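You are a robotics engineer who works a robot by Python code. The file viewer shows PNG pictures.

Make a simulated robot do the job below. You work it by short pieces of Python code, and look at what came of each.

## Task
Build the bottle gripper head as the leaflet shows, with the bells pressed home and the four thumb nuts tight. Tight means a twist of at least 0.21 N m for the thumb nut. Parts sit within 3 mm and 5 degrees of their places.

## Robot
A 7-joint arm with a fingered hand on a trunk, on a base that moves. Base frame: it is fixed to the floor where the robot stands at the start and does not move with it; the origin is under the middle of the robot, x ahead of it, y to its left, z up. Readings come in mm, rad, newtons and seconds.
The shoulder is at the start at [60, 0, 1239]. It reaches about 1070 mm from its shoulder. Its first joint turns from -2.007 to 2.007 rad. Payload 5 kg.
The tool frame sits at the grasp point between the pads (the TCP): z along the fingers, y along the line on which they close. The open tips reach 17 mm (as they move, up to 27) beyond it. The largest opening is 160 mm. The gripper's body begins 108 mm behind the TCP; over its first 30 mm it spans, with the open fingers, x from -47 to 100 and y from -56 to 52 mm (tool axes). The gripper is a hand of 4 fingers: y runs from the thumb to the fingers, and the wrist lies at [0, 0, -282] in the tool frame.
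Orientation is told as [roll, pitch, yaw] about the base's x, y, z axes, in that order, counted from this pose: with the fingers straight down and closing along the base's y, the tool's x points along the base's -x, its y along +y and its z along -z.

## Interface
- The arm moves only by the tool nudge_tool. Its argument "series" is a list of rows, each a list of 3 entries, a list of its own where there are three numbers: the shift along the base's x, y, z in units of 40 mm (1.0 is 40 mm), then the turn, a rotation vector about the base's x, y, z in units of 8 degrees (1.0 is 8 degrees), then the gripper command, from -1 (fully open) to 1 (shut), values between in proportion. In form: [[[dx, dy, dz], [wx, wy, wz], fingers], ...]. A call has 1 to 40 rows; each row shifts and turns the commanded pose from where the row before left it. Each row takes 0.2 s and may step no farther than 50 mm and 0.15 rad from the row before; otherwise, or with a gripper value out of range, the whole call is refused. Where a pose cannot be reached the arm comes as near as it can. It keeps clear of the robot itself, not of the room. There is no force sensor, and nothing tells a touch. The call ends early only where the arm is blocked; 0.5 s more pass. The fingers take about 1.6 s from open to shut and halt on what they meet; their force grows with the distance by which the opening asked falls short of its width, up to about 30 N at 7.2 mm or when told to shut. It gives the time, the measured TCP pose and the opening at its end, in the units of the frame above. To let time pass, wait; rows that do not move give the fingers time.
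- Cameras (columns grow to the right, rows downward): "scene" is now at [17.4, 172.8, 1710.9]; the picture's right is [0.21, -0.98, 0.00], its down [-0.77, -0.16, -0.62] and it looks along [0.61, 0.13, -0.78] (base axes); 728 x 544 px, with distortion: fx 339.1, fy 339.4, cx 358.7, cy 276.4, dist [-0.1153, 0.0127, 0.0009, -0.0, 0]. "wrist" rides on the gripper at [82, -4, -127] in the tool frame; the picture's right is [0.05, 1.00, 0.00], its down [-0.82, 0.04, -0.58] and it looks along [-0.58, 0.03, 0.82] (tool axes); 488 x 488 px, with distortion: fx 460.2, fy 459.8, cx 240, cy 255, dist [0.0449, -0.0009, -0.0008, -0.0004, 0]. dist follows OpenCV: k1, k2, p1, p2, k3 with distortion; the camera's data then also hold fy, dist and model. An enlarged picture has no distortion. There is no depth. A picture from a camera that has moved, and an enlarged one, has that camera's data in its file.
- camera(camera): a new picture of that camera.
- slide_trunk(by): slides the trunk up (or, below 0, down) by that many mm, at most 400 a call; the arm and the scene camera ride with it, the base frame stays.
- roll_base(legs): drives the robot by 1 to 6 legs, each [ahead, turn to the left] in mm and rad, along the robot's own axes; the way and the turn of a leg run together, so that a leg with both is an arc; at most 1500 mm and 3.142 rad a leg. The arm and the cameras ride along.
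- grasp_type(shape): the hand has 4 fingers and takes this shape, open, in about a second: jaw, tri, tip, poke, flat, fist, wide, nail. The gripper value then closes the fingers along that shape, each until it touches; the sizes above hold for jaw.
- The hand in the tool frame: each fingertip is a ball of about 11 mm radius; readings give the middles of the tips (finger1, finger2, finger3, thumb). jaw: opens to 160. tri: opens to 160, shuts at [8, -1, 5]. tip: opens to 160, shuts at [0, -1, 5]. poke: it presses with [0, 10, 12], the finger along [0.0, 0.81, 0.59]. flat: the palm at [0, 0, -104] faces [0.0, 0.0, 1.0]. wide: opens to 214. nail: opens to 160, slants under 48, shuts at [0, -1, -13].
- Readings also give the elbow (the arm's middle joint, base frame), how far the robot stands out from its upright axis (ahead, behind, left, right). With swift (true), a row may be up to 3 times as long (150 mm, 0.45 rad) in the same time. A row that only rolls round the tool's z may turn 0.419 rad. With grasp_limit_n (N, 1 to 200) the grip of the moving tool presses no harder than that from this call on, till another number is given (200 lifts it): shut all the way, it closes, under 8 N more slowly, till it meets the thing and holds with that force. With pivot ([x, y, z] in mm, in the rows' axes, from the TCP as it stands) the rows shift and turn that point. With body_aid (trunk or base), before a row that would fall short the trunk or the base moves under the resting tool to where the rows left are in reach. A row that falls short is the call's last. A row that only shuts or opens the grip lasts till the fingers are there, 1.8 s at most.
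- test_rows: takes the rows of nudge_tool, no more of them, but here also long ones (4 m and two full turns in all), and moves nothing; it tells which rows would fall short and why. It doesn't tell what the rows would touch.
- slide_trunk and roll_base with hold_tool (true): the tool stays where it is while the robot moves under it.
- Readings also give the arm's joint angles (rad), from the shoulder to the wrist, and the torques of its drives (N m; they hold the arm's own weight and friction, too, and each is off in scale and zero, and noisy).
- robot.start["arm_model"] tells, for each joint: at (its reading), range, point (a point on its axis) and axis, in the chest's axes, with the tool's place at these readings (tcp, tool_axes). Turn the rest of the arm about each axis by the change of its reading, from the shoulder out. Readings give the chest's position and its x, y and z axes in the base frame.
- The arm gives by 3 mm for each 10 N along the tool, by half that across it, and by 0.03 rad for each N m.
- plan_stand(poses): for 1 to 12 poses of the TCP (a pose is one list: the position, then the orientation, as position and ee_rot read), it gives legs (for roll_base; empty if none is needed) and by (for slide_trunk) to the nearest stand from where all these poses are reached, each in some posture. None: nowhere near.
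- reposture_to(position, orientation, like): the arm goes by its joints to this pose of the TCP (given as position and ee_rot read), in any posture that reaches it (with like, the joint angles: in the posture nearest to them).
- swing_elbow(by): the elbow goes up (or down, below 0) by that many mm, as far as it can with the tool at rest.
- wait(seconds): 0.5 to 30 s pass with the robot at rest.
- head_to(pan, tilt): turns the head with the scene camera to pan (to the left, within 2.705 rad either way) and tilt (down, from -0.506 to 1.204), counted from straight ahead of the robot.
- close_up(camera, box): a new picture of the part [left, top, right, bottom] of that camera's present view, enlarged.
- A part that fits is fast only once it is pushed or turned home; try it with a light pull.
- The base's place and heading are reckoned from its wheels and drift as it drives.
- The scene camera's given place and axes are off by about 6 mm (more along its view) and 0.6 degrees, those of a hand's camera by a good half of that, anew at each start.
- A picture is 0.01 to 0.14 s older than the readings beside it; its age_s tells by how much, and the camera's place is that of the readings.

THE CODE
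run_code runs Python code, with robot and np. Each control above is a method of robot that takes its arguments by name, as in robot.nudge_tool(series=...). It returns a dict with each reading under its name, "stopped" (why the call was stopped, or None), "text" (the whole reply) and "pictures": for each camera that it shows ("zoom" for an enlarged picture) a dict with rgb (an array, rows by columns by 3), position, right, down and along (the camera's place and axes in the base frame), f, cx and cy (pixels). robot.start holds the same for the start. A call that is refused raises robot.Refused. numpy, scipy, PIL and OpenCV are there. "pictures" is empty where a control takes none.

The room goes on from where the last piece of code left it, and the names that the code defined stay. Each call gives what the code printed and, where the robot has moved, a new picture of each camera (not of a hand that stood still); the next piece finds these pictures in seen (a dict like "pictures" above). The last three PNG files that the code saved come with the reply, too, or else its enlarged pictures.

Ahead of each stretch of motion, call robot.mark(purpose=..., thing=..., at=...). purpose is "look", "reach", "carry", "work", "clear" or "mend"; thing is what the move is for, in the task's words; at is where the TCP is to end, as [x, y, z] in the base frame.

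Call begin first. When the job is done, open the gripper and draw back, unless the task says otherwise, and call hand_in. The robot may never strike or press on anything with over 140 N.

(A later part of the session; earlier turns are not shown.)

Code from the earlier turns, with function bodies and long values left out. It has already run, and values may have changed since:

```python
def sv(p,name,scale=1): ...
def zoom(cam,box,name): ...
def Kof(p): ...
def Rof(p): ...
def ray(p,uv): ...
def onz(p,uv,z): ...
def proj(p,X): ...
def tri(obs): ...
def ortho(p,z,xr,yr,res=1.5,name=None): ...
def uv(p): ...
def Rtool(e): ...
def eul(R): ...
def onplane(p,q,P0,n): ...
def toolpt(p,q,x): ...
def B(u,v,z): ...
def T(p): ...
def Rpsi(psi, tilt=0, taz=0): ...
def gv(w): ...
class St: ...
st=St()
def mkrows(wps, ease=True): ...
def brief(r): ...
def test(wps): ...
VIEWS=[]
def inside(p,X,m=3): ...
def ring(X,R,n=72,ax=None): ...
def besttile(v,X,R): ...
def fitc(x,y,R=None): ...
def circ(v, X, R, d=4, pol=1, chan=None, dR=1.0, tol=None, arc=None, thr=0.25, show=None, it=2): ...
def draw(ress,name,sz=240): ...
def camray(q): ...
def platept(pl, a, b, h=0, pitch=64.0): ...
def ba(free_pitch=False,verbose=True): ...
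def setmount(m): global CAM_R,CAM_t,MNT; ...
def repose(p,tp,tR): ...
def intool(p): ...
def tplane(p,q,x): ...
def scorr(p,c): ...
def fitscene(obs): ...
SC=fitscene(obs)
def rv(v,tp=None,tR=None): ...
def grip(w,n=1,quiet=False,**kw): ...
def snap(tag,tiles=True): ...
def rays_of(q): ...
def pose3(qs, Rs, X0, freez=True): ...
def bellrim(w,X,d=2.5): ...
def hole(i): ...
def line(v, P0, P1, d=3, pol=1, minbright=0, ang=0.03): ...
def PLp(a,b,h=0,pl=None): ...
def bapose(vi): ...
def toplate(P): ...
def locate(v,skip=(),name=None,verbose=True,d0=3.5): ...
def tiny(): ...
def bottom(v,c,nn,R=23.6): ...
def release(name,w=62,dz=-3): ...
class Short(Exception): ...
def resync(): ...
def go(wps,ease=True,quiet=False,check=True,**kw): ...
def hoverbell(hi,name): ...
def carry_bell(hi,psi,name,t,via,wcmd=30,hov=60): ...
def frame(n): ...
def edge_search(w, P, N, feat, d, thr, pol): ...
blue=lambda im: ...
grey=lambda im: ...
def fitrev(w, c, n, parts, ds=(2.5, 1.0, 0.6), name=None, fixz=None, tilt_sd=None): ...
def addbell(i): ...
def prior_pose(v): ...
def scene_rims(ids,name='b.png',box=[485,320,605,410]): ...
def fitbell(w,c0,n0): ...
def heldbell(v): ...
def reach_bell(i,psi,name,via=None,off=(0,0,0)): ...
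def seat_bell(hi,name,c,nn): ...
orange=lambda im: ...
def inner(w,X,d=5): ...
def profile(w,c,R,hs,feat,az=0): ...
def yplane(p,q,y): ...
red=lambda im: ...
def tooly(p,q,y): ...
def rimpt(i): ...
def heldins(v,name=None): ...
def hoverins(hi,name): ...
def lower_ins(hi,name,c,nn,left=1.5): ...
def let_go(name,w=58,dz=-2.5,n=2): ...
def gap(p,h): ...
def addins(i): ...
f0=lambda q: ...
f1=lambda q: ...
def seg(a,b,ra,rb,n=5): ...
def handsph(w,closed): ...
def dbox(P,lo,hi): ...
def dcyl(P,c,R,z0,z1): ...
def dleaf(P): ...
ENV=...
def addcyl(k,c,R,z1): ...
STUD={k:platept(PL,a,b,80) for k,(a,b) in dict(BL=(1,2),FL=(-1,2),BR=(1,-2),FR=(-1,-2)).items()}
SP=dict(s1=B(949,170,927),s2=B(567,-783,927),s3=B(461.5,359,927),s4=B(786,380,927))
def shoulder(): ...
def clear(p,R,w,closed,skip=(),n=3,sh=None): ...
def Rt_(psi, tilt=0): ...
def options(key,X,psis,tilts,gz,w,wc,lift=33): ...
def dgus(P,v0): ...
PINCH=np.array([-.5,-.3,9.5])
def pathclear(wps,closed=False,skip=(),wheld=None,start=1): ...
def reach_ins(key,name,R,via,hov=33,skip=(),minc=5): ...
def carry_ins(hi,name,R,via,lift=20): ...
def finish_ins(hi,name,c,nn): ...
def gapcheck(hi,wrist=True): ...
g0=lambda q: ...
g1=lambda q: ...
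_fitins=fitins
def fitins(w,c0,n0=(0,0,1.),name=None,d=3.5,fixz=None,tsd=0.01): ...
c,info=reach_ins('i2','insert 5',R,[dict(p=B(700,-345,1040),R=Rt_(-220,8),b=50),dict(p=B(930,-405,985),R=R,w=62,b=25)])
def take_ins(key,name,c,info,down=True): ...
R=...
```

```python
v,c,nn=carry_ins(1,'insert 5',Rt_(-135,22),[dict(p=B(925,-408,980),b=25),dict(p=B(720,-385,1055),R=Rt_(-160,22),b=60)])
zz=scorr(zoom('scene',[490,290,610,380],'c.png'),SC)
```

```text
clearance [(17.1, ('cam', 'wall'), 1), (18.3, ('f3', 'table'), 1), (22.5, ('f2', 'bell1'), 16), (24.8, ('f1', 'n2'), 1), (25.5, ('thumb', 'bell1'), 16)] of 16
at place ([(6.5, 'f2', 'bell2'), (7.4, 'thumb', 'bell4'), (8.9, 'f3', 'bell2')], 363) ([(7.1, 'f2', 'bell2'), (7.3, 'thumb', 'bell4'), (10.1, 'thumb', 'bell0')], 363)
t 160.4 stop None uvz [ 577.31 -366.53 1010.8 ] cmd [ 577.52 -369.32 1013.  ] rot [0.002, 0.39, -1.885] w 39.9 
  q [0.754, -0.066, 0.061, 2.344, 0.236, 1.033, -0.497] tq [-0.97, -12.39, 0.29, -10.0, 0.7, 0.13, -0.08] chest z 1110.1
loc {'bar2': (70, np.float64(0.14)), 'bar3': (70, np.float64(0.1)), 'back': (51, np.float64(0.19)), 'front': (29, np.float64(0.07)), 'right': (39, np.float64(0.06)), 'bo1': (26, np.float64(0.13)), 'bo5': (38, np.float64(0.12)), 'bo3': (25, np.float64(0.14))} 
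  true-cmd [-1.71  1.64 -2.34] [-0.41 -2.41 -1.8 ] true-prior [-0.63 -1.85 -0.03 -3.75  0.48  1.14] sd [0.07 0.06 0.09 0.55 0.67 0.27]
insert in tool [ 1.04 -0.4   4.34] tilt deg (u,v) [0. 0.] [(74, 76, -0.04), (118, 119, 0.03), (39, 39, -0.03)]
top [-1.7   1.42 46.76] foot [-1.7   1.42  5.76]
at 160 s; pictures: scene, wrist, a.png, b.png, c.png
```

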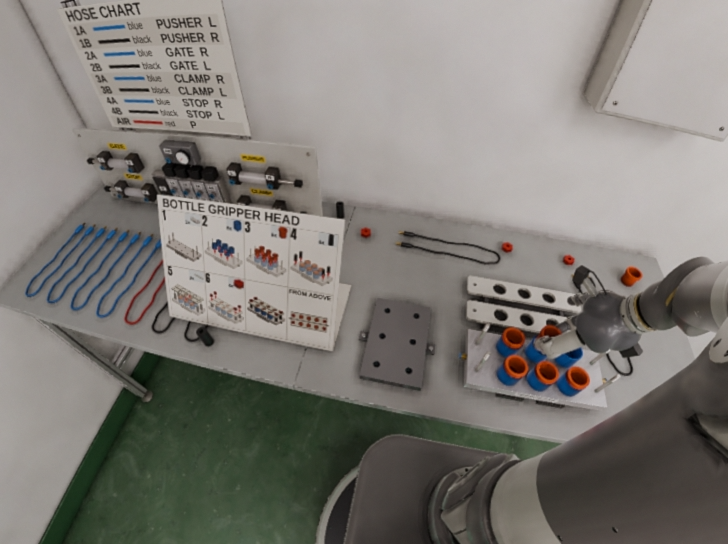

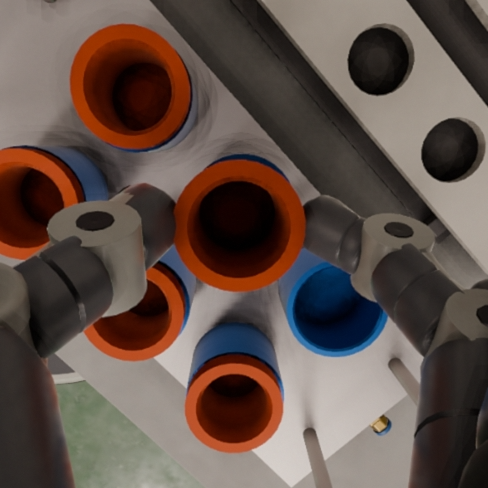

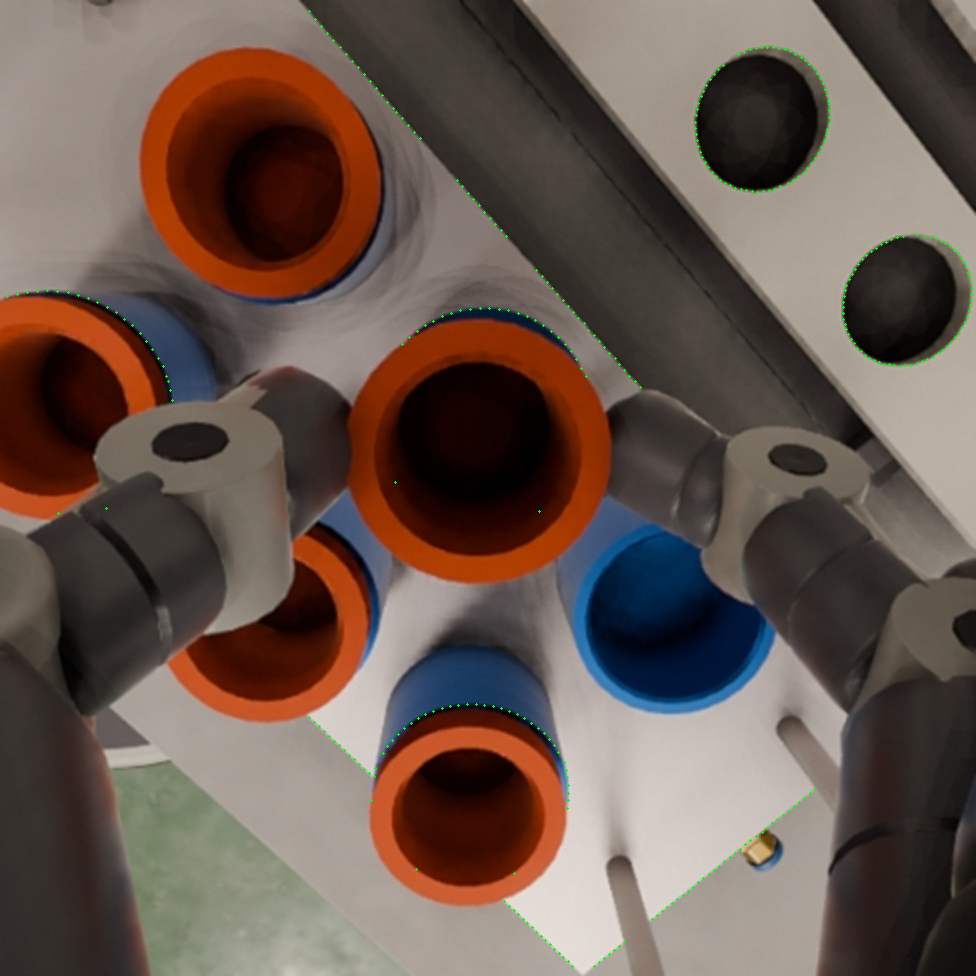

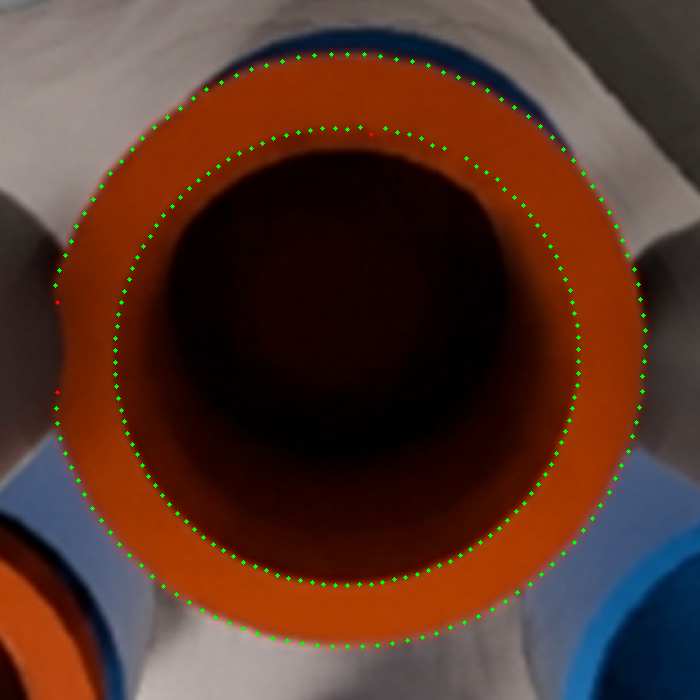

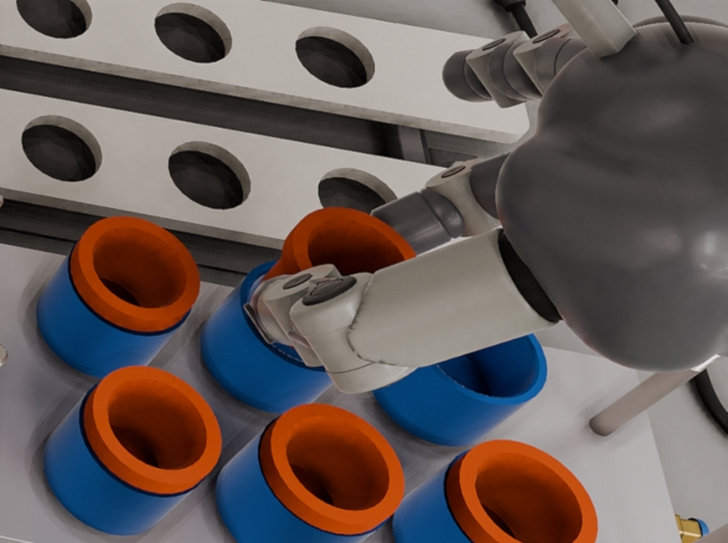

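```python
def lower_ins(hi,name,c,nn,left=1.5):
    h=rimpt(hi);e=h-(c-41*nn);e[2]=0;e2=h-c;e2[2]=0;dz=c[2]-h[2]-9;p0=st.p.copy();g=dz-32
    robot.mark(purpose='carry',thing=name,at=(p0+e2+[0,0,-dz]).tolist())
    r=go([dict(p=p0+e+[0,0,-max(g-5,0)],v=3),dict(p=p0+e+[0,0,-g-5],v=4),dict(p=p0+e2+[0,0,-dz+8],v=8),dict(p=p0+e2+[0,0,-dz+left],v=4)],ease=False)
    v=snap(name+' in');locate(v);c,nn=heldins(v,'b.png');d=T(c)-T(h);print('top',d);return d
def finish_ins(hi,name,c,nn):
    d=lower_ins(hi,name,c,nn,left=0.5)
    assert d[2]<13.5 and np.hypot(*d[:2])<2
    r=let_go(name,dz=-1.0);addins(hi)
    v=snap(name+' free');locate(v,verbose=False);c,nn=heldins(v,'b.png');print('seated top',T(c)-T(rimpt(hi)));assert c[2]-rimpt(hi)[2]<12.2
finish_ins(1,'insert 5',c,nn)
R=Rt_(-195,13)
c,info=reach_ins('i4','insert 6',R,[dict(p=B(700,-500,1045),R=Rt_(-165,17),b=60),dict(p=B(875,-672,990),R=R,w=62,b=25)])
```

```text
t 162.5 stop None uvz [ 579.16 -369.95  974.7 ] cmd [ 579.22 -370.74  975.74] rot [0.0, 0.388, -1.885] w 40.0 
  q [0.749, 0.01, 0.058, 2.377, 0.312, 0.92, -0.532] tq [-0.66, -13.85, 0.23, -9.28, 0.72, -0.11, -0.08] chest z 1110.1
loc {'bar2': (71, np.float64(0.13)), 'bar3': (38, np.float64(0.12)), 'back': (50, np.float64(0.13)), 'right': (18, np.float64(0.08)), 'b2': (54, np.float64(0.19)), 'bo1': (29, np.float64(0.14)), 'bo2': (51, np.float64(0.12)), 'bo3': (22, np.float64(0.14))} 
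  true-cmd [-1.57  0.72 -0.59] [ 0.69 -4.1  -3.58] true-prior [-1.32 -1.05 -0.02 -1.05 -3.49 -1.98] sd [0.05 0.04 0.08 0.48 0.8  0.38]
insert in tool [ 1.06 -0.58  4.31] tilt deg (u,v) [-0. -0.] [(73, 75, -0.01), (100, 110, 0.03), (39, 39, -0.05)]
top [ 0.03 -0.79 11.29]
released 57.5 164.2
insert in tool [ 1.38 -0.45  3.82] tilt deg (u,v) [ 0. -0.] [(81, 81, -0.03), (103, 107, 0.04), (39, 39, -0.04)]
seated top [-0.02 -0.73 11.2 ]
clearance [(36.9, ('thumb', 'bell1'), 3), (38.0, ('f2', 'bell2'), 3), (39.0, ('f2', 'bell1'), 3), (40.7, ('thumb', 'bell0'), 3), (50.6, ('thumb', 'cable2'), 15)] of 15
t 167.7 stop None uvz [ 890.58 -680.06  954.8 ] cmd [ 890.73 -683.56  955.24] rot [-0.003, 0.226, -2.929] w 61.4 
  q [0.607, 0.988, -0.103, 0.838, -0.178, 1.312, 0.759] tq [-0.45, -37.54, -0.24, -11.8, 0.22, -0.39, -0.11] chest z 1110.2
[-0.97 -3.27  0.17] [ 0. -0.] [(71, 81, -0.03), (120, 120, 0.04), (39, 39, -0.04)]
at 168 s; pictures: scene, wrist, b.png, a.png
```

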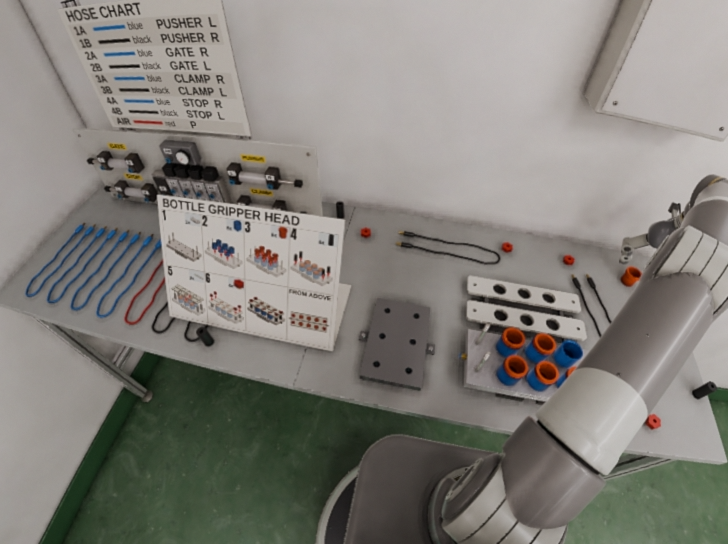

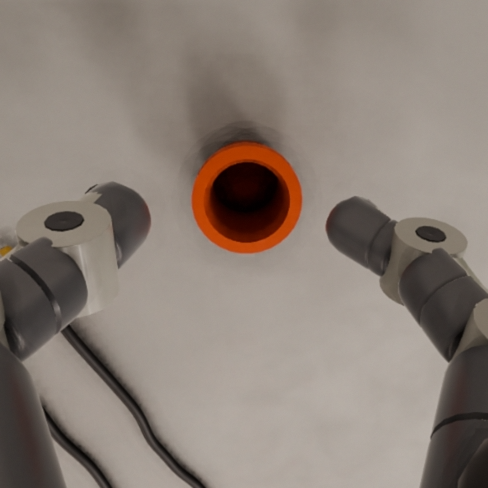

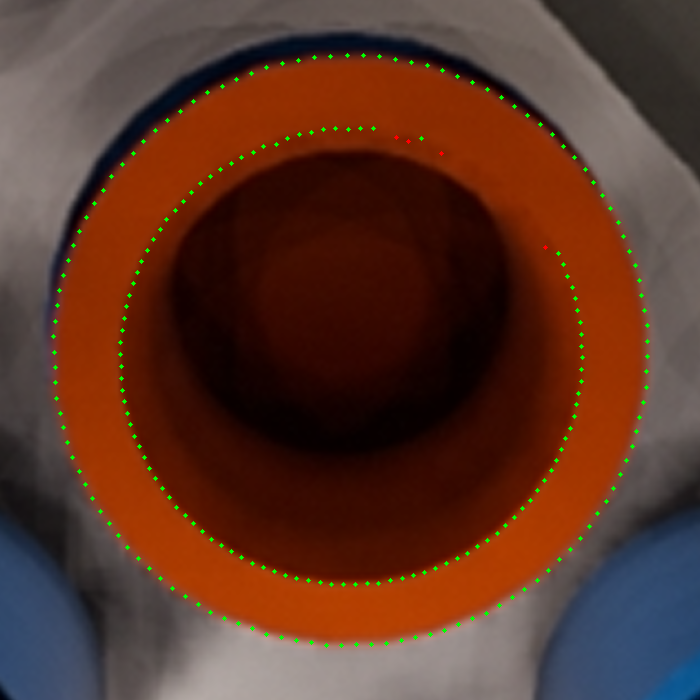

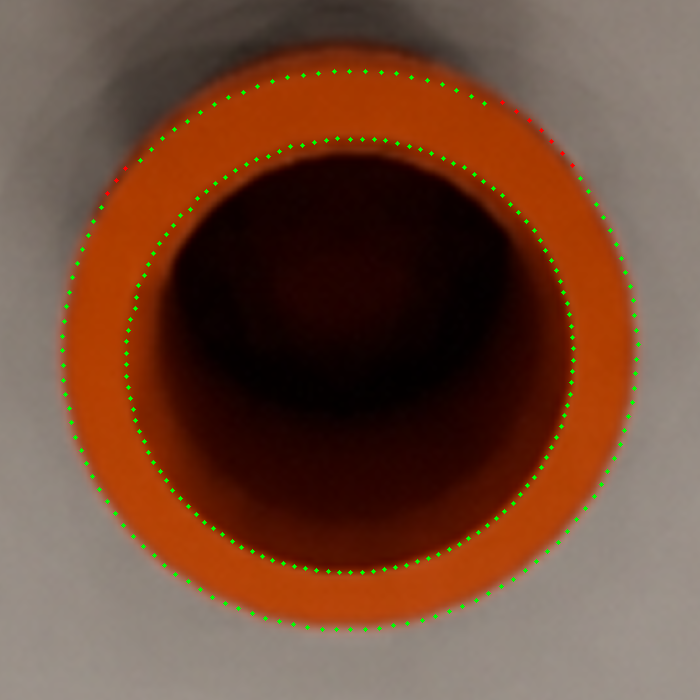

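```python
for hi in (0,1,3,4): gapcheck(hi,wrist=False)
take_ins('i4','insert 6',c,info)
v,c,nn=carry_ins(2,'insert 6',Rt_(-135,13),[dict(p=B(860,-660,990),b=25),dict(p=B(700,-510,1060),R=Rt_(-155,13),b=60)])
```

```text
0 scene gap [0.8  0.9  1.05]
1 scene gap [1.8 1.3 0.8]
3 scene gap [1.3  1.1  1.05]
4 scene gap [-0.7  -0.6  -0.95]
t 168.7 stop None uvz [ 889.42 -684.07  921.4 ] cmd [ 889.76 -686.83  922.41] rot [-0.003, 0.227, -2.929] w 61.4 
  q [0.613, 1.016, -0.096, 0.871, -0.15, 1.236, 0.771] tq [-0.69, -37.83, -0.36, -11.43, 0.21, -0.4, -0.12] chest z 1110.2
off pinch [ 0.27 -0.51 -0.91] [(57, 57, -0.06), (86, 87, 0.05), (32, 37, -0.01)]
t 170.4 stop None uvz [ 889.47 -683.98  921.5 ] cmd [ 889.76 -686.83  922.41] rot [-0.001, 0.227, -2.929] w 40.1 
  q [0.613, 1.016, -0.096, 0.871, -0.15, 1.234, 0.771] tq [-0.54, -38.09, -0.65, -12.04, 0.15, -0.34, -0.1] chest z 1110.2
  tips [-0.5, 30.0, 5.6] [-0.1, -32.8, 4.9]
held [ 0.79 -0.66  4.59] [ 0.75 -0.15] [(55, 56, -0.06), (81, 87, 0.05), (30, 37, -0.01)]
clearance [(22.6, ('f2', 'bell2'), 15), (23.2, ('f3', 'table'), 1), (24.7, ('thumb', 'cable2'), 1), (25.7, ('thumb', 'bell2'), 15), (28.0, ('f2', 'table'), 1)] of 15
at place ([(9.7, 'thumb', 'bell5'), (12.2, 'thumb', 'bell1'), (15.6, 'f3', 'studBR')], 411) ([(9.0, 'thumb', 'bell5'), (10.4, 'thumb', 'bell1'), (11.5, 'thumb', 'bell4')], 411)
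t 173.8 stop None uvz [ 579.47 -431.89 1014.1 ] cmd [ 579.02 -432.72 1013.56] rot [-0.002, 0.227, -1.889] w 39.6 
  q [0.813, 0.026, 0.108, 2.197, -0.005, 1.073, -0.361] tq [-0.7, -15.16, 0.27, -10.33, 0.45, -0.04, -0.1] chest z 1110.1
loc {'bar3': (50, np.float64(0.13)), 'bar4': (71, np.float64(0.1)), 'back': (68, np.float64(0.25)), 'front': (22, np.float64(0.08)), 'right': (38, np.float64(0.08)), 'bo2': (34, np.float64(0.11)), 'bo1': (39, np.float64(0.25))} 
  true-cmd [-0.29  1.49  0.92] [ 2.25  0.62 -3.24] true-prior [-0.66  0.06  0.87  1.4  -1.06 -0.04] sd [0.07 0.09 0.11 0.97 0.68 0.36]
insert in tool [ 1.05 -0.54  4.39] tilt deg (u,v) [0.47 0.5 ] [(55, 56, -0.07), (87, 87, 0.05), (30, 37, -0.02)]
top [-0.05  1.56 50.17] foot [-0.39  1.2   9.17]
at 174 s; pictures: scene, wrist, a.png, b.png
```

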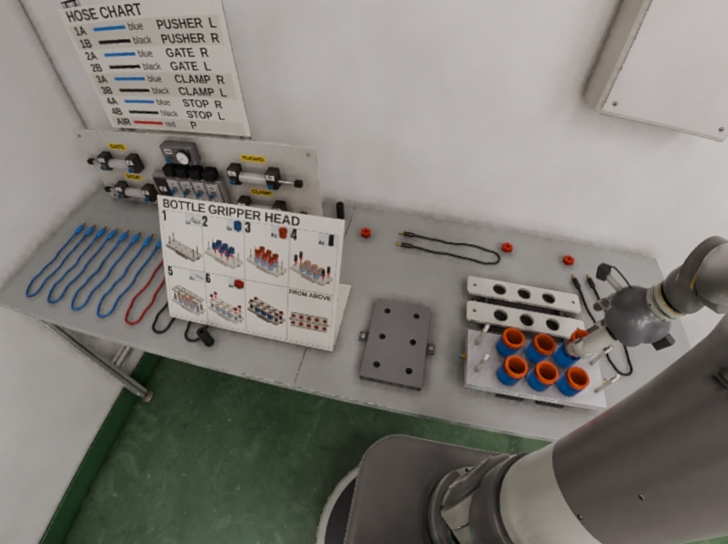

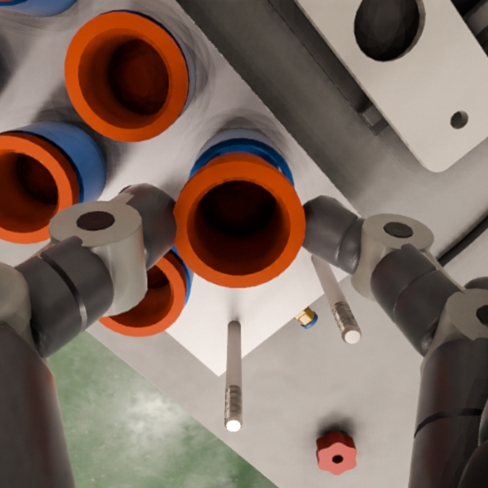

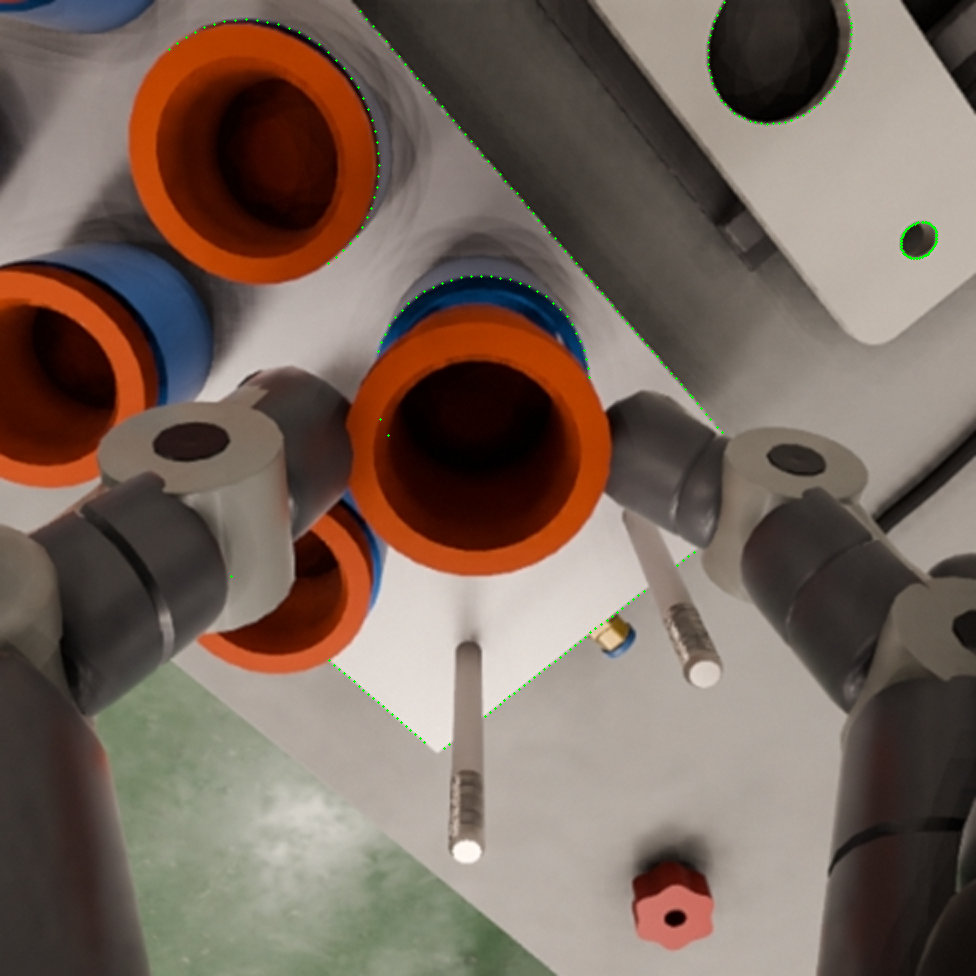

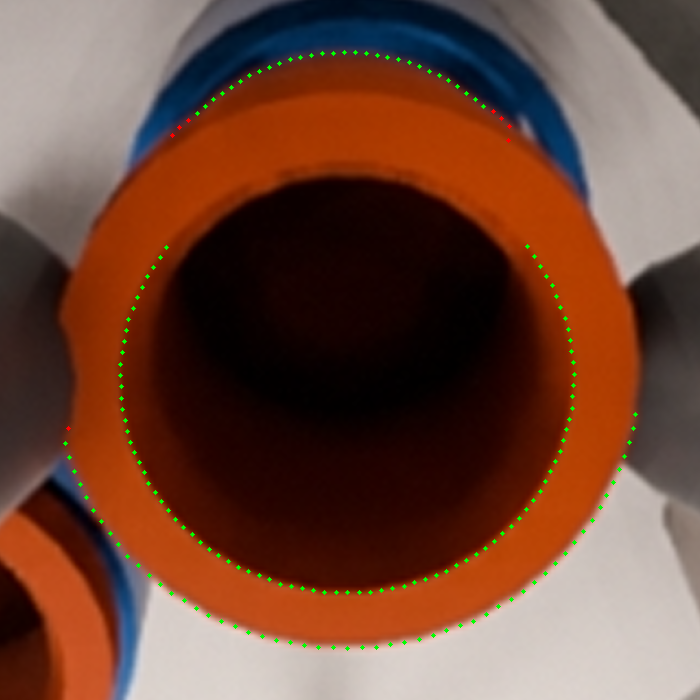

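```python
finish_ins(2,'insert 6',c,nn)
def sweep(X,gz,w,closed,skip,tl=0,psis=range(-240,61,15)):
    o=[]
    for psi in psis:
        R=Rt_(psi,tl);p=X+[0,0,-gz]-R@PINCH;c1=clear(p,R,w,False,skip,n=1);c2=clear(p,R,closed,True,skip,n=1);m=min(c1[0][0],c2[0][0]);o.append('%d:%.0f %s-%s r%d'%(psi,m[0],m[1],m[2],c1[1]))
    print('   '+' | '.join(o))
for k,x in STUD.items():
    print(k);sweep(x+[0,0,-29],10,34,15,['stud'+k])
print('s2');sweep(SP['s2'],10,38,15,['s2'])
for tl in (10,20):print('s1',tl);sweep(SP['s1'],10,38,15,['s1'],tl,range(-225,-119,15))
for tl in (-12,-20):print('s1',tl);sweep(SP['s1'],10,38,15,['s1'],tl,range(0,91,15))
print('s3');sweep(SP['s3'],10,38,15,['s3'])
for tl in (8,14):print('s4',tl);sweep(SP['s4'],10,38,15,['s4'],tl,range(-225,-119,15))
for tl in (-8,-14):print('s4',tl);sweep(SP['s4'],10,38,15,['s4'],tl,range(-15,91,15))
```

```text
t 175.7 stop None uvz [ 578.74 -434.21  974.2 ] cmd [ 579.07 -434.28  972.89] rot [-0.002, 0.23, -1.882] w 39.4 
  q [0.81, 0.094, 0.101, 2.238, 0.052, 0.949, -0.37] tq [0.04, -13.25, -0.3, -7.63, 0.09, -0.22, -0.2] chest z 1110.2
loc {'back': (41, np.float64(0.08)), 'front': (21, np.float64(0.06)), 'right': (41, np.float64(0.12)), 'bo5': (21, np.float64(0.22)), 'bo4': (26, np.float64(0.16)), 'bo1': (24, np.float64(0.22))} 
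  true-cmd [-0.17  0.27  0.92] [-4.59  4.05  4.72] true-prior [ 0.33 -0.41 -0.12 -6.78  3.42  3.48] sd [0.05 0.07 0.1  0.87 0.92 0.57]
insert in tool [ 1.13 -0.69  3.96] tilt deg (u,v) [1.11 0.77] [(54, 55, -0.1), (85, 86, 0.05), (22, 37, -0.01)]
top [-0.04 -1.14  9.93]
released 58.1 177.4
insert in tool [ 1.47 -0.17  0.92] tilt deg (u,v) [1.15 0.92] [(57, 57, -0.1), (87, 87, 0.05), (23, 36, -0.02)]
seated top [ 0.02 -0.6  10.91]
BL
   -240:-19 f1-bell3 r370 | -225:-5 f1-bell3 r370 | -210:-19 f3-bell3 r370 | -195:-12 f3-bell3 r370 | -180:-8 f2-bell0 r370 | -165:-6 f2-bell0 r370 | -150:1 f2-bell0 r371 | -135:11 f2-bell0 r370 | -120:15 thumb-studFL r370 | -105:3 thumb-studFL r370 | -90:-4 thumb-studFL r370 | -75:1 thumb-studFL r370 | -60:13 thumb-studFL r370 | -45:12 thumb-bell0 r370 | -30:4 thumb-bell0 r370 | -15:-2 thumb-bell0 r370 | 0:-5 thumb-bell0 r369 | 15:-3 thumb-bell0 r369 | 30:2 thumb-bell0 r369 | 45:10 thumb-bell0 r369 | 60:9 f1-studFL r370
FL
   -240:13 thumb-studBL r312 | -225:11 f2-bell3 r312 | -210:1 f2-bell3 r312 | -195:-6 f1-bell4 r312 | -180:-8 f2-bell3 r312 | -165:-12 f1-bell0 r312 | -150:-19 f1-bell0 r313 | -135:-5 f1-bell0 r312 | -120:-19 f3-bell0 r312 | -105:-12 f3-bell0 r312 | -90:-9 f2-studBL r312 | -75:-0 f2-studBL r312 | -60:8 f3-studBL r312 | -45:12 thumb-bell3 r312 | -30:4 thumb-bell3 r312 | -15:-2 thumb-bell3 r312 | 0:-5 thumb-bell3 r312 | 15:-3 thumb-bell3 r311 | 30:2 thumb-bell3 r311 | 45:10 thumb-bell3 r311 | 60:15 thumb-studBL r312
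BR
   -240:8 f3-studFR r458 | -225:12 thumb-bell2 r458 | -210:4 thumb-bell2 r458 | -195:-2 thumb-bell2 r458 | -180:-5 thumb-bell2 r458 | -165:-3 thumb-bell2 r458 | -150:2 thumb-bell2 r458 | -135:10 thumb-bell2 r458 | -120:15 thumb-studFR r457 | -105:3 thumb-studFR r457 | -90:-4 thumb-studFR r457 | -75:1 thumb-studFR r457 | -60:13 thumb-studFR r457 | -45:11 f2-bell2 r457 | -30:1 f2-bell2 r457 | -15:-6 f1-bell1 r457 | 0:-8 f2-bell2 r457 | 15:-12 f1-bell5 r457 | 30:-19 f1-bell5 r457 | 45:-5 f1-bell5 r457 | 60:-19 f3-bell5 r457
FR
   -240:13 thumb-studBR r412 | -225:12 thumb-bell5 r412 | -210:4 thumb-bell5 r412 | -195:-2 thumb-bell5 r412 | -180:-5 thumb-bell5 r412 | -165:-3 thumb-bell5 r412 | -150:2 thumb-bell5 r412 | -135:10 thumb-bell5 r412 | -120:9 f1-studBR r412 | -105:0 f2-studBR r412 | -90:-9 f2-studBR r412 | -75:-12 f1-bell2 r411 | -60:-19 f1-bell2 r411 | -45:-5 f1-bell2 r411 | -30:-19 f3-bell2 r411 | -15:-12 f3-bell2 r411 | 0:-8 f2-bell5 r411 | 15:-6 f2-bell5 r411 | 30:1 f2-bell5 r411 | 45:11 f2-bell5 r411 | 60:15 thumb-studBR r412
s2
   -240:28 f2-table r652 | -225:28 f2-table r652 | -210:28 f2-table r652 | -195:28 f2-table r652 | -180:28 f2-table r652 | -165:28 f2-table r652 | -150:28 f2-table r652 | -135:28 f2-table r652 | -120:28 f2-table r652 | -105:28 f2-table r652 | -90:28 f2-table r651 | -75:28 f2-table r651 | -60:28 f2-table r651 | -45:28 f2-table r651 | -30:28 f2-table r651 | -15:28 f2-table r651 | 0:28 f2-table r651 | 15:28 f2-table r651 | 30:28 f2-table r651 | 45:28 f2-table r651 | 60:28 f2-table r652
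s1 10
   -225:-20 palm-board r810 | -210:-20 palm-board r798 | -195:-22 cam-wall r787 | -180:-24 cam-wall r779 | -165:-21 cam-wall r774 | -150:-36 f1-wall r773 | -135:-58 f1-wall r775 | -120:-73 f1-wall r780
s1 20
   -225:-49 palm-board r800 | -210:-42 palm-board r775 | -195:-27 palm-board r754 | -180:-17 palm-board r737 | -165:-9 thumb-board r726 | -150:-32 f1-wall r722 | -135:-55 f1-wall r727 | -120:-70 f1-wall r738
s1 -12
   0:-15 f1-board r770 | 15:-19 f1-board r764 | 30:-13 f1-rod2 r762 | 45:-19 f3-board r764 | 60:-21 f3-board r771 | 75:-14 thumb-wall r781 | 90:-19 thumb-wall r794
s1 -20
   0:-21 f1-board r736 | 15:-18 f1-board r725 | 30:-17 f2-board r722 | 45:-20 f3-board r726 | 60:-18 f3-board r737 | 75:-12 thumb-wall r755 | 90:-19 thumb-wall r777
s3
   -240:18 thumb-leaf r638 | -225:23 thumb-leaf r638 | -210:28 thumb-leaf r638 | -195:28 f2-table r638 | -180:18 f1-leaf r638 | -165:-3 f1-leaf r638 | -150:-13 f1-leaf r638 | -135:-13 f1-leaf r639 | -120:-14 f1-leaf r639 | -105:-14 f3-leaf r639 | -90:-15 f1-leaf r639 | -75:-15 f1-leaf r639 | -60:-13 f3-leaf r639 | -45:-13 f3-leaf r639 | -30:-12 f3-leaf r639 | -15:-6 f3-leaf r638 | 0:14 f3-leaf r638 | 15:28 f2-table r638 | 30:28 f2-table r638 | 45:24 thumb-leaf r638 | 60:20 thumb-leaf r638
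s4 8
   -225:-10 cam-cyl1 r829 | -210:-20 cam-cyl1 r819 | -195:-21 cam-cyl1 r809 | -180:-21 cam-cyl1 r800 | -165:-21 cam-cyl1 r793 | -150:-21 f1-rod2 r789 | -135:-33 f1-cyl2 r787 | -120:-27 f1-cyl2 r788
s4 14
   -225:-9 fore-leaf r832 | -210:-7 fore-leaf r814 | -195:-10 cam-cyl1 r797 | -180:-10 cam-cyl1 r781 | -165:-8 cam-cyl1 r768 | -150:-19 f1-rod2 r760 | -135:-32 f1-cyl2 r756 | -120:-27 f1-cyl2 r758
s4 -8
   -15:-14 f3-valves r809 | 0:-5 fore-leaf r800 | 15:-5 fore-leaf r793 | 30:-5 fore-leaf r788 | 45:-7 fore-leaf r786 | 60:-13 f1-gus2 r787 | 75:-11 thumb-cyl2 r790 | 90:-13 thumb-cyl2 r797
s4 -14
   -15:-15 f3-valves r797 | 0:4 fore-leaf r781 | 15:13 f1-plugs r768 | 30:13 f1-plugs r759 | 45:2 f1-gus2 r756 | 60:-14 f1-gus2 r757 | 75:-10 thumb-cyl2 r764 | 90:-14 thumb-cyl2 r775
at 177 s; pictures: scene, wrist, b.png
```

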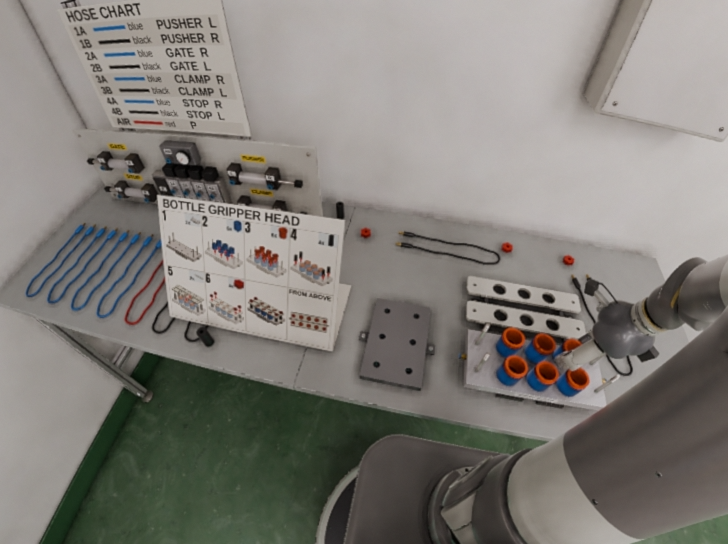

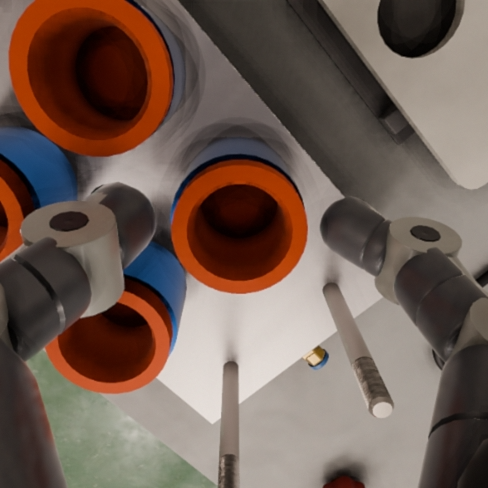

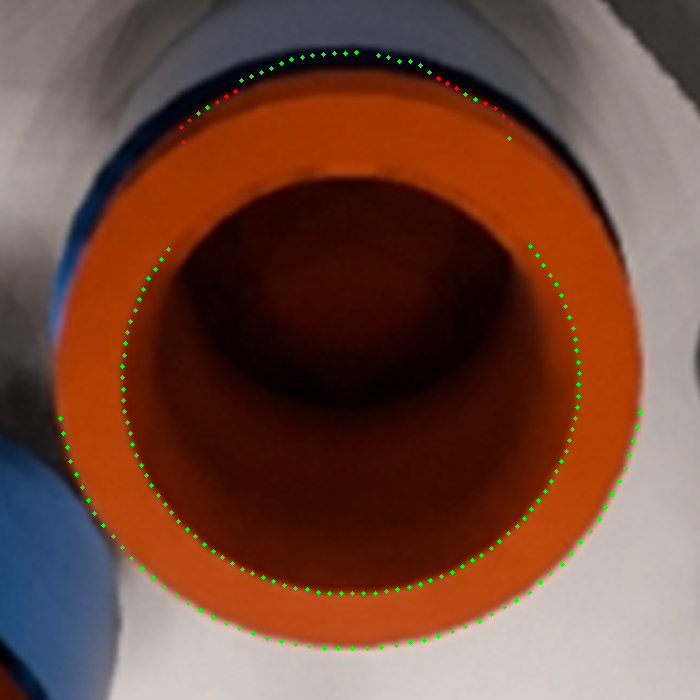

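```python
vw=[x for x in VIEWS if x['tag']=='insert 5 above'][0];w=rv(vw,*prior_pose(vw));sv(dict(rgb=np.clip(vw['tiles'][0]['rgb']*1.5,0,255)),'a.png',1.6)
print('cam',T(w['full']['position']))
for q in [(0,186),(290,3),(0,160),(245,2)]: print(q,T(onz(w['full'],q,876)))
ENV['wall']=lambda P:1019-0.012*P[:,1]-P[:,0]
def search(X,gz,key,psis,tilts,top=8):
    o=[]
    for psi in psis:
        for tl in tilts:
            R=Rt_(psi,tl);p=X+[0,0,-gz]-R@PINCH;c1=clear(p,R,36,False,[key],n=2);c2=clear(p,R,15,True,[key],n=2);c3=clear(p+[0,0,30],R,36,False,[key],n=2);m=sorted(c1[0]+c2[0]+c3[0]);o.append((m[0],psi,tl,c1[1]))
    for a in sorted(o,reverse=True)[:top]: print(a)
search(SP['s1'],10,'s1',range(40,101,5),range(-50,-14,5))
print();search(SP['s1'],10,'s1',range(-200,-119,5),range(5,55,5),4)
print();search(SP['s4'],10,'s4',range(-10,56,5),range(-26,-7,3))
```

```text
cam [ 978.54 -422.33 1103.73]
(0, 186) [1017.33 -316.96  876.  ]
(290, 3) [1017.79 -476.4   876.  ]
(0, 160) [1027.09 -324.44  876.  ]
(245, 2) [1028.18 -459.25  876.  ]
((7.0, 'f3', 'board'), 70, -45, 674)
((7.0, 'f1', 'table'), 70, -50, 664)
((5.2, 'f3', 'board'), 70, -40, 686)
((4.5, 'thumb', 'wall'), 75, -50, 680)
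((4.5, 'f3', 'board'), 65, -50, 649)
((3.6, 'thumb', 'wall'), 75, -45, 689)
((3.1, 'f3', 'board'), 65, -45, 660)
((2.6, 'thumb', 'wall'), 75, -40, 699)

((-7.4, 'f1', 'wall'), -160, 15, 748)
((-8.0, 'palm', 'board'), -165, 15, 750)
((-8.6, 'f1', 'wall'), -150, 50, 594)
((-8.8, 'thumb', 'board'), -165, 20, 726)

((14.7, 'f1', 'plugs'), 35, -11, 772)
((14.7, 'f1', 'plugs'), 30, -11, 774)
((14.3, 'fore', 'leaf'), 25, -11, 775)
((13.1, 'f1', 'plugs'), 30, -14, 759)
((13.1, 'f1', 'plugs'), 25, -14, 762)
((13.1, 'f1', 'plugs'), 20, -14, 765)
((13.1, 'f1', 'plugs'), 15, -14, 768)
((13.1, 'f1', 'plugs'), 10, -14, 772)
at 177 s; pictures: a.png
```

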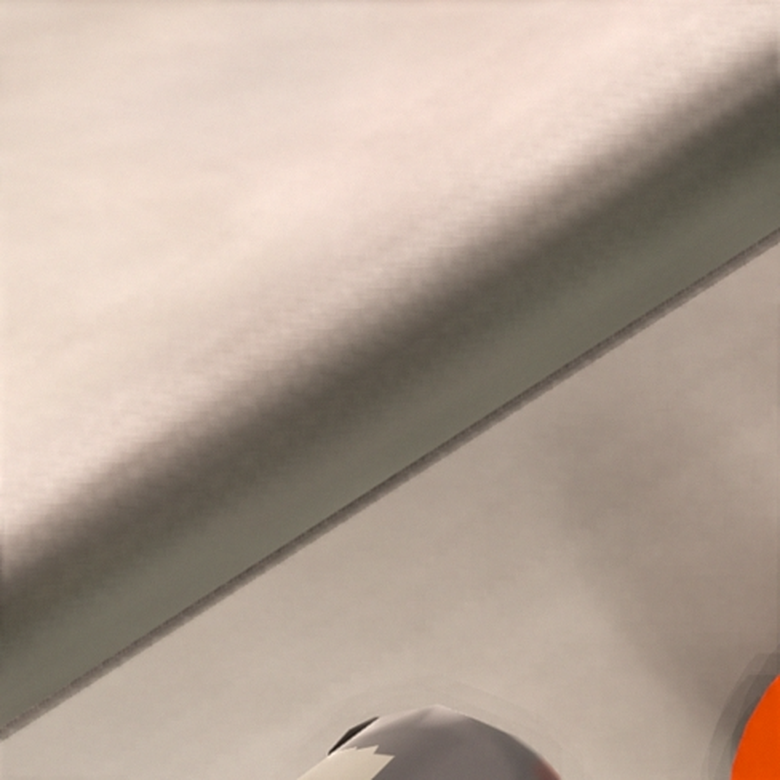

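```python
_hs=handsph;st.shape='tip'
def handsph(w,closed):
    S=_hs(w,closed)
    if st.shape=='jaw':
        f=_hs(0 if closed else w,closed)['f2']
        for nm,x in (('f1',30),('f3',-30)): S[nm]=f+[x,0,0,0]
    return S
st.shape='jaw'
search(SP['s1'],10,'s1',range(30,101,5),range(-50,-9,5),4)
print();search(SP['s1'],10,'s1',range(-190,-89,5),range(10,61,5),14)
print();search(SP['s4'],10,'s4',range(-10,76,5),range(-26,-7,3),4)
st.shape='tip';tiny()
```

```text
((4.5, 'thumb', 'wall'), 75, -50, 680)
((3.8, 'f3', 'board'), 70, -50, 664)
((3.6, 'thumb', 'wall'), 75, -45, 689)
((2.0, 'f3', 'board'), 75, -40, 699)

((8.1, 'f3', 'table'), -125, 45, 638)
((8.1, 'f3', 'table'), -130, 45, 629)
((8.1, 'f1', 'wall'), -125, 40, 655)
((7.8, 'thumb', 'board'), -130, 40, 646)
((6.8, 'f1', 'wall'), -120, 45, 649)
((6.4, 'f3', 'table'), -120, 50, 636)
((6.4, 'f3', 'table'), -125, 50, 624)
((6.4, 'f3', 'table'), -130, 50, 614)
((6.4, 'f3', 'table'), -135, 50, 606)
((6.2, 'thumb', 'board'), -130, 35, 665)
((5.2, 'thumb', 'board'), -135, 45, 622)
((5.0, 'f3', 'table'), -115, 55, 639)
((5.0, 'f3', 'table'), -120, 55, 625)
((5.0, 'f3', 'table'), -125, 55, 612)

((12.7, 'f1', 'plugs'), 35, -11, 772)
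((12.7, 'f1', 'plugs'), 30, -11, 774)
((12.7, 'f1', 'plugs'), 25, -11, 775)
((11.7, 'fore', 'leaf'), 20, -11, 778)
at 177 s; pictures: t.png
```

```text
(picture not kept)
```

```python
def reach_sp(key,name,R,via,hov=36,w=36,gz=9,minc=5,up=1045,start=3):
    b=SP[key];tg=b-[0,0,gz]-R@PINCH;p0=st.p.copy()
    wps=[dict(p=p0+[0,0,18],v=16),dict(p=np.r_[p0[:2],up],b=25)]+via+[dict(p=tg+(np.array([0,0,hov]) if np.isscalar(hov) else hov),R=R,w=w,v=30)]
    assert pathclear(wps,skip=[key],start=start)>minc
    robot.mark(purpose='reach',thing=name,at=tg.tolist());r=go(wps);return snap(name+' above')
R=Rt_(-125,0)
v=reach_sp('s2','spacer 1',R,[dict(p=B(568,-760,1020),R=R,w=38,b=50)])
w=rv(v);u=proj(w['full'],SP['s2']-[0,0,20]);z=zoom('wrist',[u[0]-55,u[1]-55,u[0]+55,u[1]+55],'a.png');sv(dict(rgb=255*(z['rgb']/255.)**.6),'a.png',1.7)
```

```text
clearance [(26.0, ('f2', 'studBR'), 4), (29.1, ('thumb', 'studFR'), 5), (29.9, ('thumb', 'studBR'), 5), (35.9, ('thumb', 'bell2'), 3), (36.4, ('f2', 'bell2'), 3)] of 13
t 180.5 stop None uvz [ 567.76 -780.76  963.2 ] cmd [ 567.53 -782.76  963.5 ] rot [-0.002, 0.002, -1.712] w 36.0 
  q [1.026, 0.677, -0.033, 1.358, -0.34, 1.307, -0.801] tq [-0.65, -31.49, 0.05, -10.61, 0.2, -0.12, -0.01] chest z 1109.8
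at 180 s; pictures: scene, wrist, a.png
```

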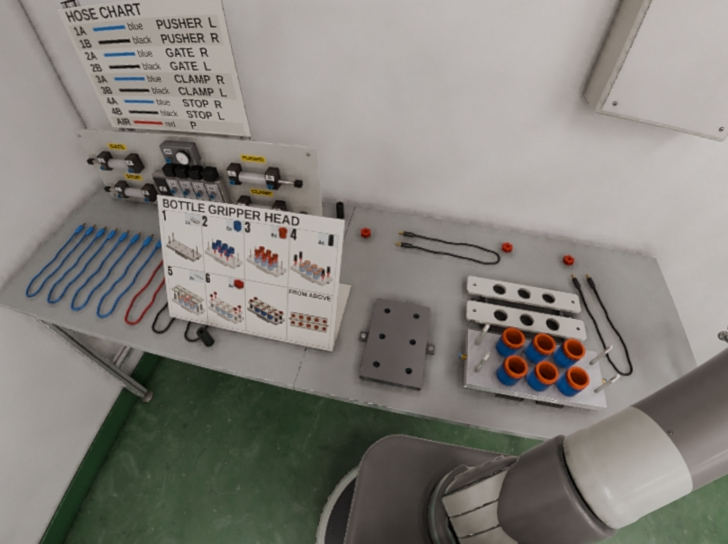

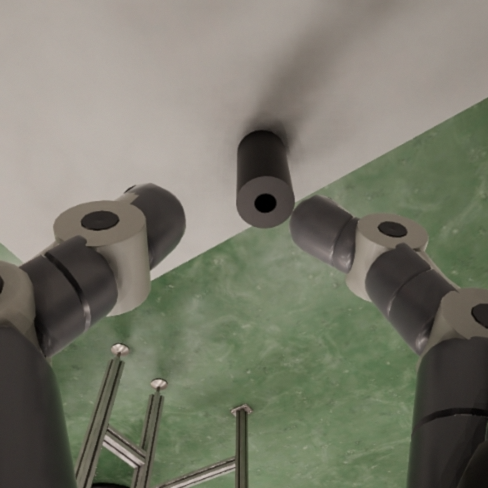

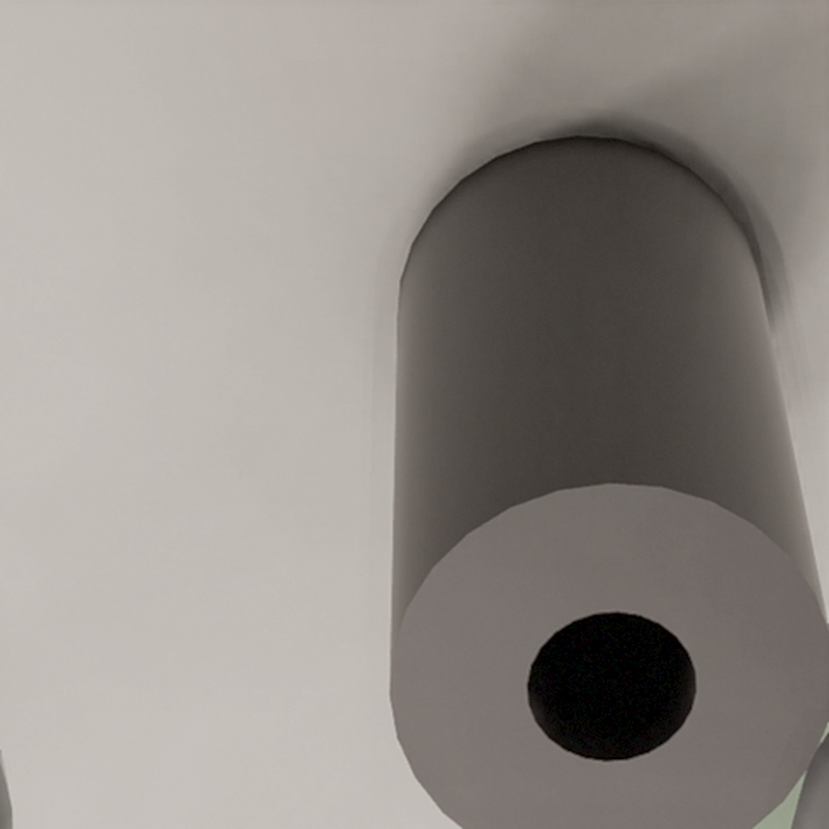

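```python
out=[];o=w['full']['position']
X=onz(w['full'],(265.5,203),928);qh=circ(w,X,4.5,d=2,dR=1.);qt=circ(w,qh['X'],12,d=2,pol=0,dR=1.5)
e1=o-qh['X'];a0=np.arctan2(e1[1],e1[0])
qb=circ(w,np.r_[qh['X'][:2],876],qt['R'],d=2.5,pol=1,dR=.6,arc=lambda a:np.cos(a-a0)>0.15)
for q in (qh,qt,qb): print(T(q['X']),q['R'],q['frac'])
draw([qh,qt,qb],'a.png',400)
rb=np.linalg.norm((qb['X']-o)[:2]);rt=np.linalg.norm((qt['X']-o)[:2]);zt=o[2]-(o[2]-928)*rb/rt;print('top z',zt,'R',qt['R']*rb/rt,qh['R']*rb/rt)
```

```text
[ 572.62 -793.73  928.  ] 4.451333529291511 1.0
[ 572.63 -793.71  928.  ] 11.784484504172346 0.8541666666666666
[ 572.37 -794.6   876.  ] 11.955613608781567 0.4236111111111111
top z 926.3481112057755 R 11.90428255789454 4.4965846468171575
at 180 s; pictures: a.png
```

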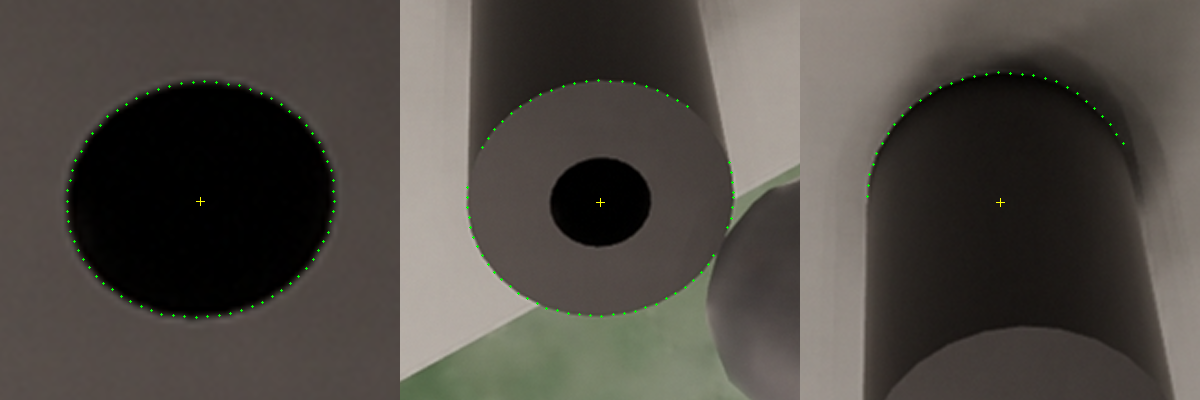

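```python
SH=51.
SPM=[('c',11.92,0,(0,357),grey,0,0.8),('c',4.5,0,(0,354),grey,1,0.8),('c',11.92,SH,(-65,65),grey,1,0.8),('s',11.92,(25,48),(1,-1),grey,1,0.8)]
def fitsp(w,c0,n0=(0,0,1.),name=None,d=2.5,tsd=0.05,parts=None):
    q=circ(w,c0,4.5,d=d+1,dR=0.5);c0=q['X'] if q and q['frac']>0.6 else c0
    P=parts or SPM
    c,nn,info=fitrev(w,c0,n0,P[:2],ds=(1.2,),tilt_sd=0.002,fixz=(c0[2],1.5));nn=np.array(n0,float)
    return fitrev(w,c,nn,P,ds=(2.0,1.0,.6),name=name,tilt_sd=tsd)
c,nn,info=fitsp(w,B(572.4,-794.4,926.5),name='b.png');print(T(c),np.degrees(uv(nn)),info)
def take_sp(key,name,c,gz=9,w=40,lat=True,wclose=0,n=10,tsd=0.05):
    tg=c-[0,0,gz]-st.R@PINCH
    wps=([dict(p=np.r_[tg[:2],st.p[2]-3],w=w,v=10,b=4)] if lat else [])+[dict(p=tg,w=w,v=12)];r=go(wps)
    v=snap(name+' open');c,nn,info=fitsp(rv(v),c,name='a.png',tsd=0.01);t=st.R.T@(c-[0,0,gz]-st.p)-PINCH;print('off pinch',t,info)
    assert info[1][0]>35 and np.abs(t).max()<4,'not centred'
    if abs(t[0])>1.4 or abs(t[1])>2: go([dict(p=st.p+st.R@(t*[.8,.8,0]),v=5)])
    r=grip(wclose,grasp_limit_n=n);ENV.pop(key,None)
    v=snap(name+' held');c,nn,info=fitsp(rv(v),c,name='a.png',tsd=tsd);st.t=st.R.T@(c-st.p);st.n=st.R.T@nn;print('held',st.t,np.degrees(uv(nn)),info)
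take_sp('s2','spacer 1',c)
```

```text
[ 572.17 -794.68  926.06] [0.01 0.21] [(110, 120, -0.0), (60, 60, -0.0), (44, 44, 0.0), (41, 46, -0.03)]
t 182.2 stop None uvz [ 573.37 -792.84  926.  ] cmd [ 572.7  -794.44  926.56] rot [-0.001, 0.0, -1.712] w 39.8 
  q [1.028, 0.752, -0.033, 1.33, -0.319, 1.25, -0.782] tq [-0.56, -32.6, 0.34, -10.68, 0.16, -0.17, -0.06] chest z 1109.8
off pinch [-0.74 -0.9  -0.77] [(115, 120, -0.0), (60, 60, 0.01), (41, 43, 0.01), (43, 46, -0.03)]
t 183.9 stop None uvz [ 573.46 -792.89  925.9 ] cmd [ 572.7  -794.44  926.56] rot [-0.001, 0.0, -1.712] w 19.7 
  q [1.028, 0.75, -0.033, 1.33, -0.318, 1.25, -0.782] tq [-0.28, -33.18, -0.16, -11.15, 0.05, -0.13, -0.13] chest z 1109.8
  tips [-0.4, 20.1, 6.1] [-0.2, -21.5, 4.8]
held [-1.24  0.2  -0.7 ] [ 0.57 -0.38] [(119, 119, 0.0), (60, 60, 0.01), (36, 42, 0.0), (43, 46, -0.03)]
at 184 s; pictures: scene, wrist, b.png, a.png
```

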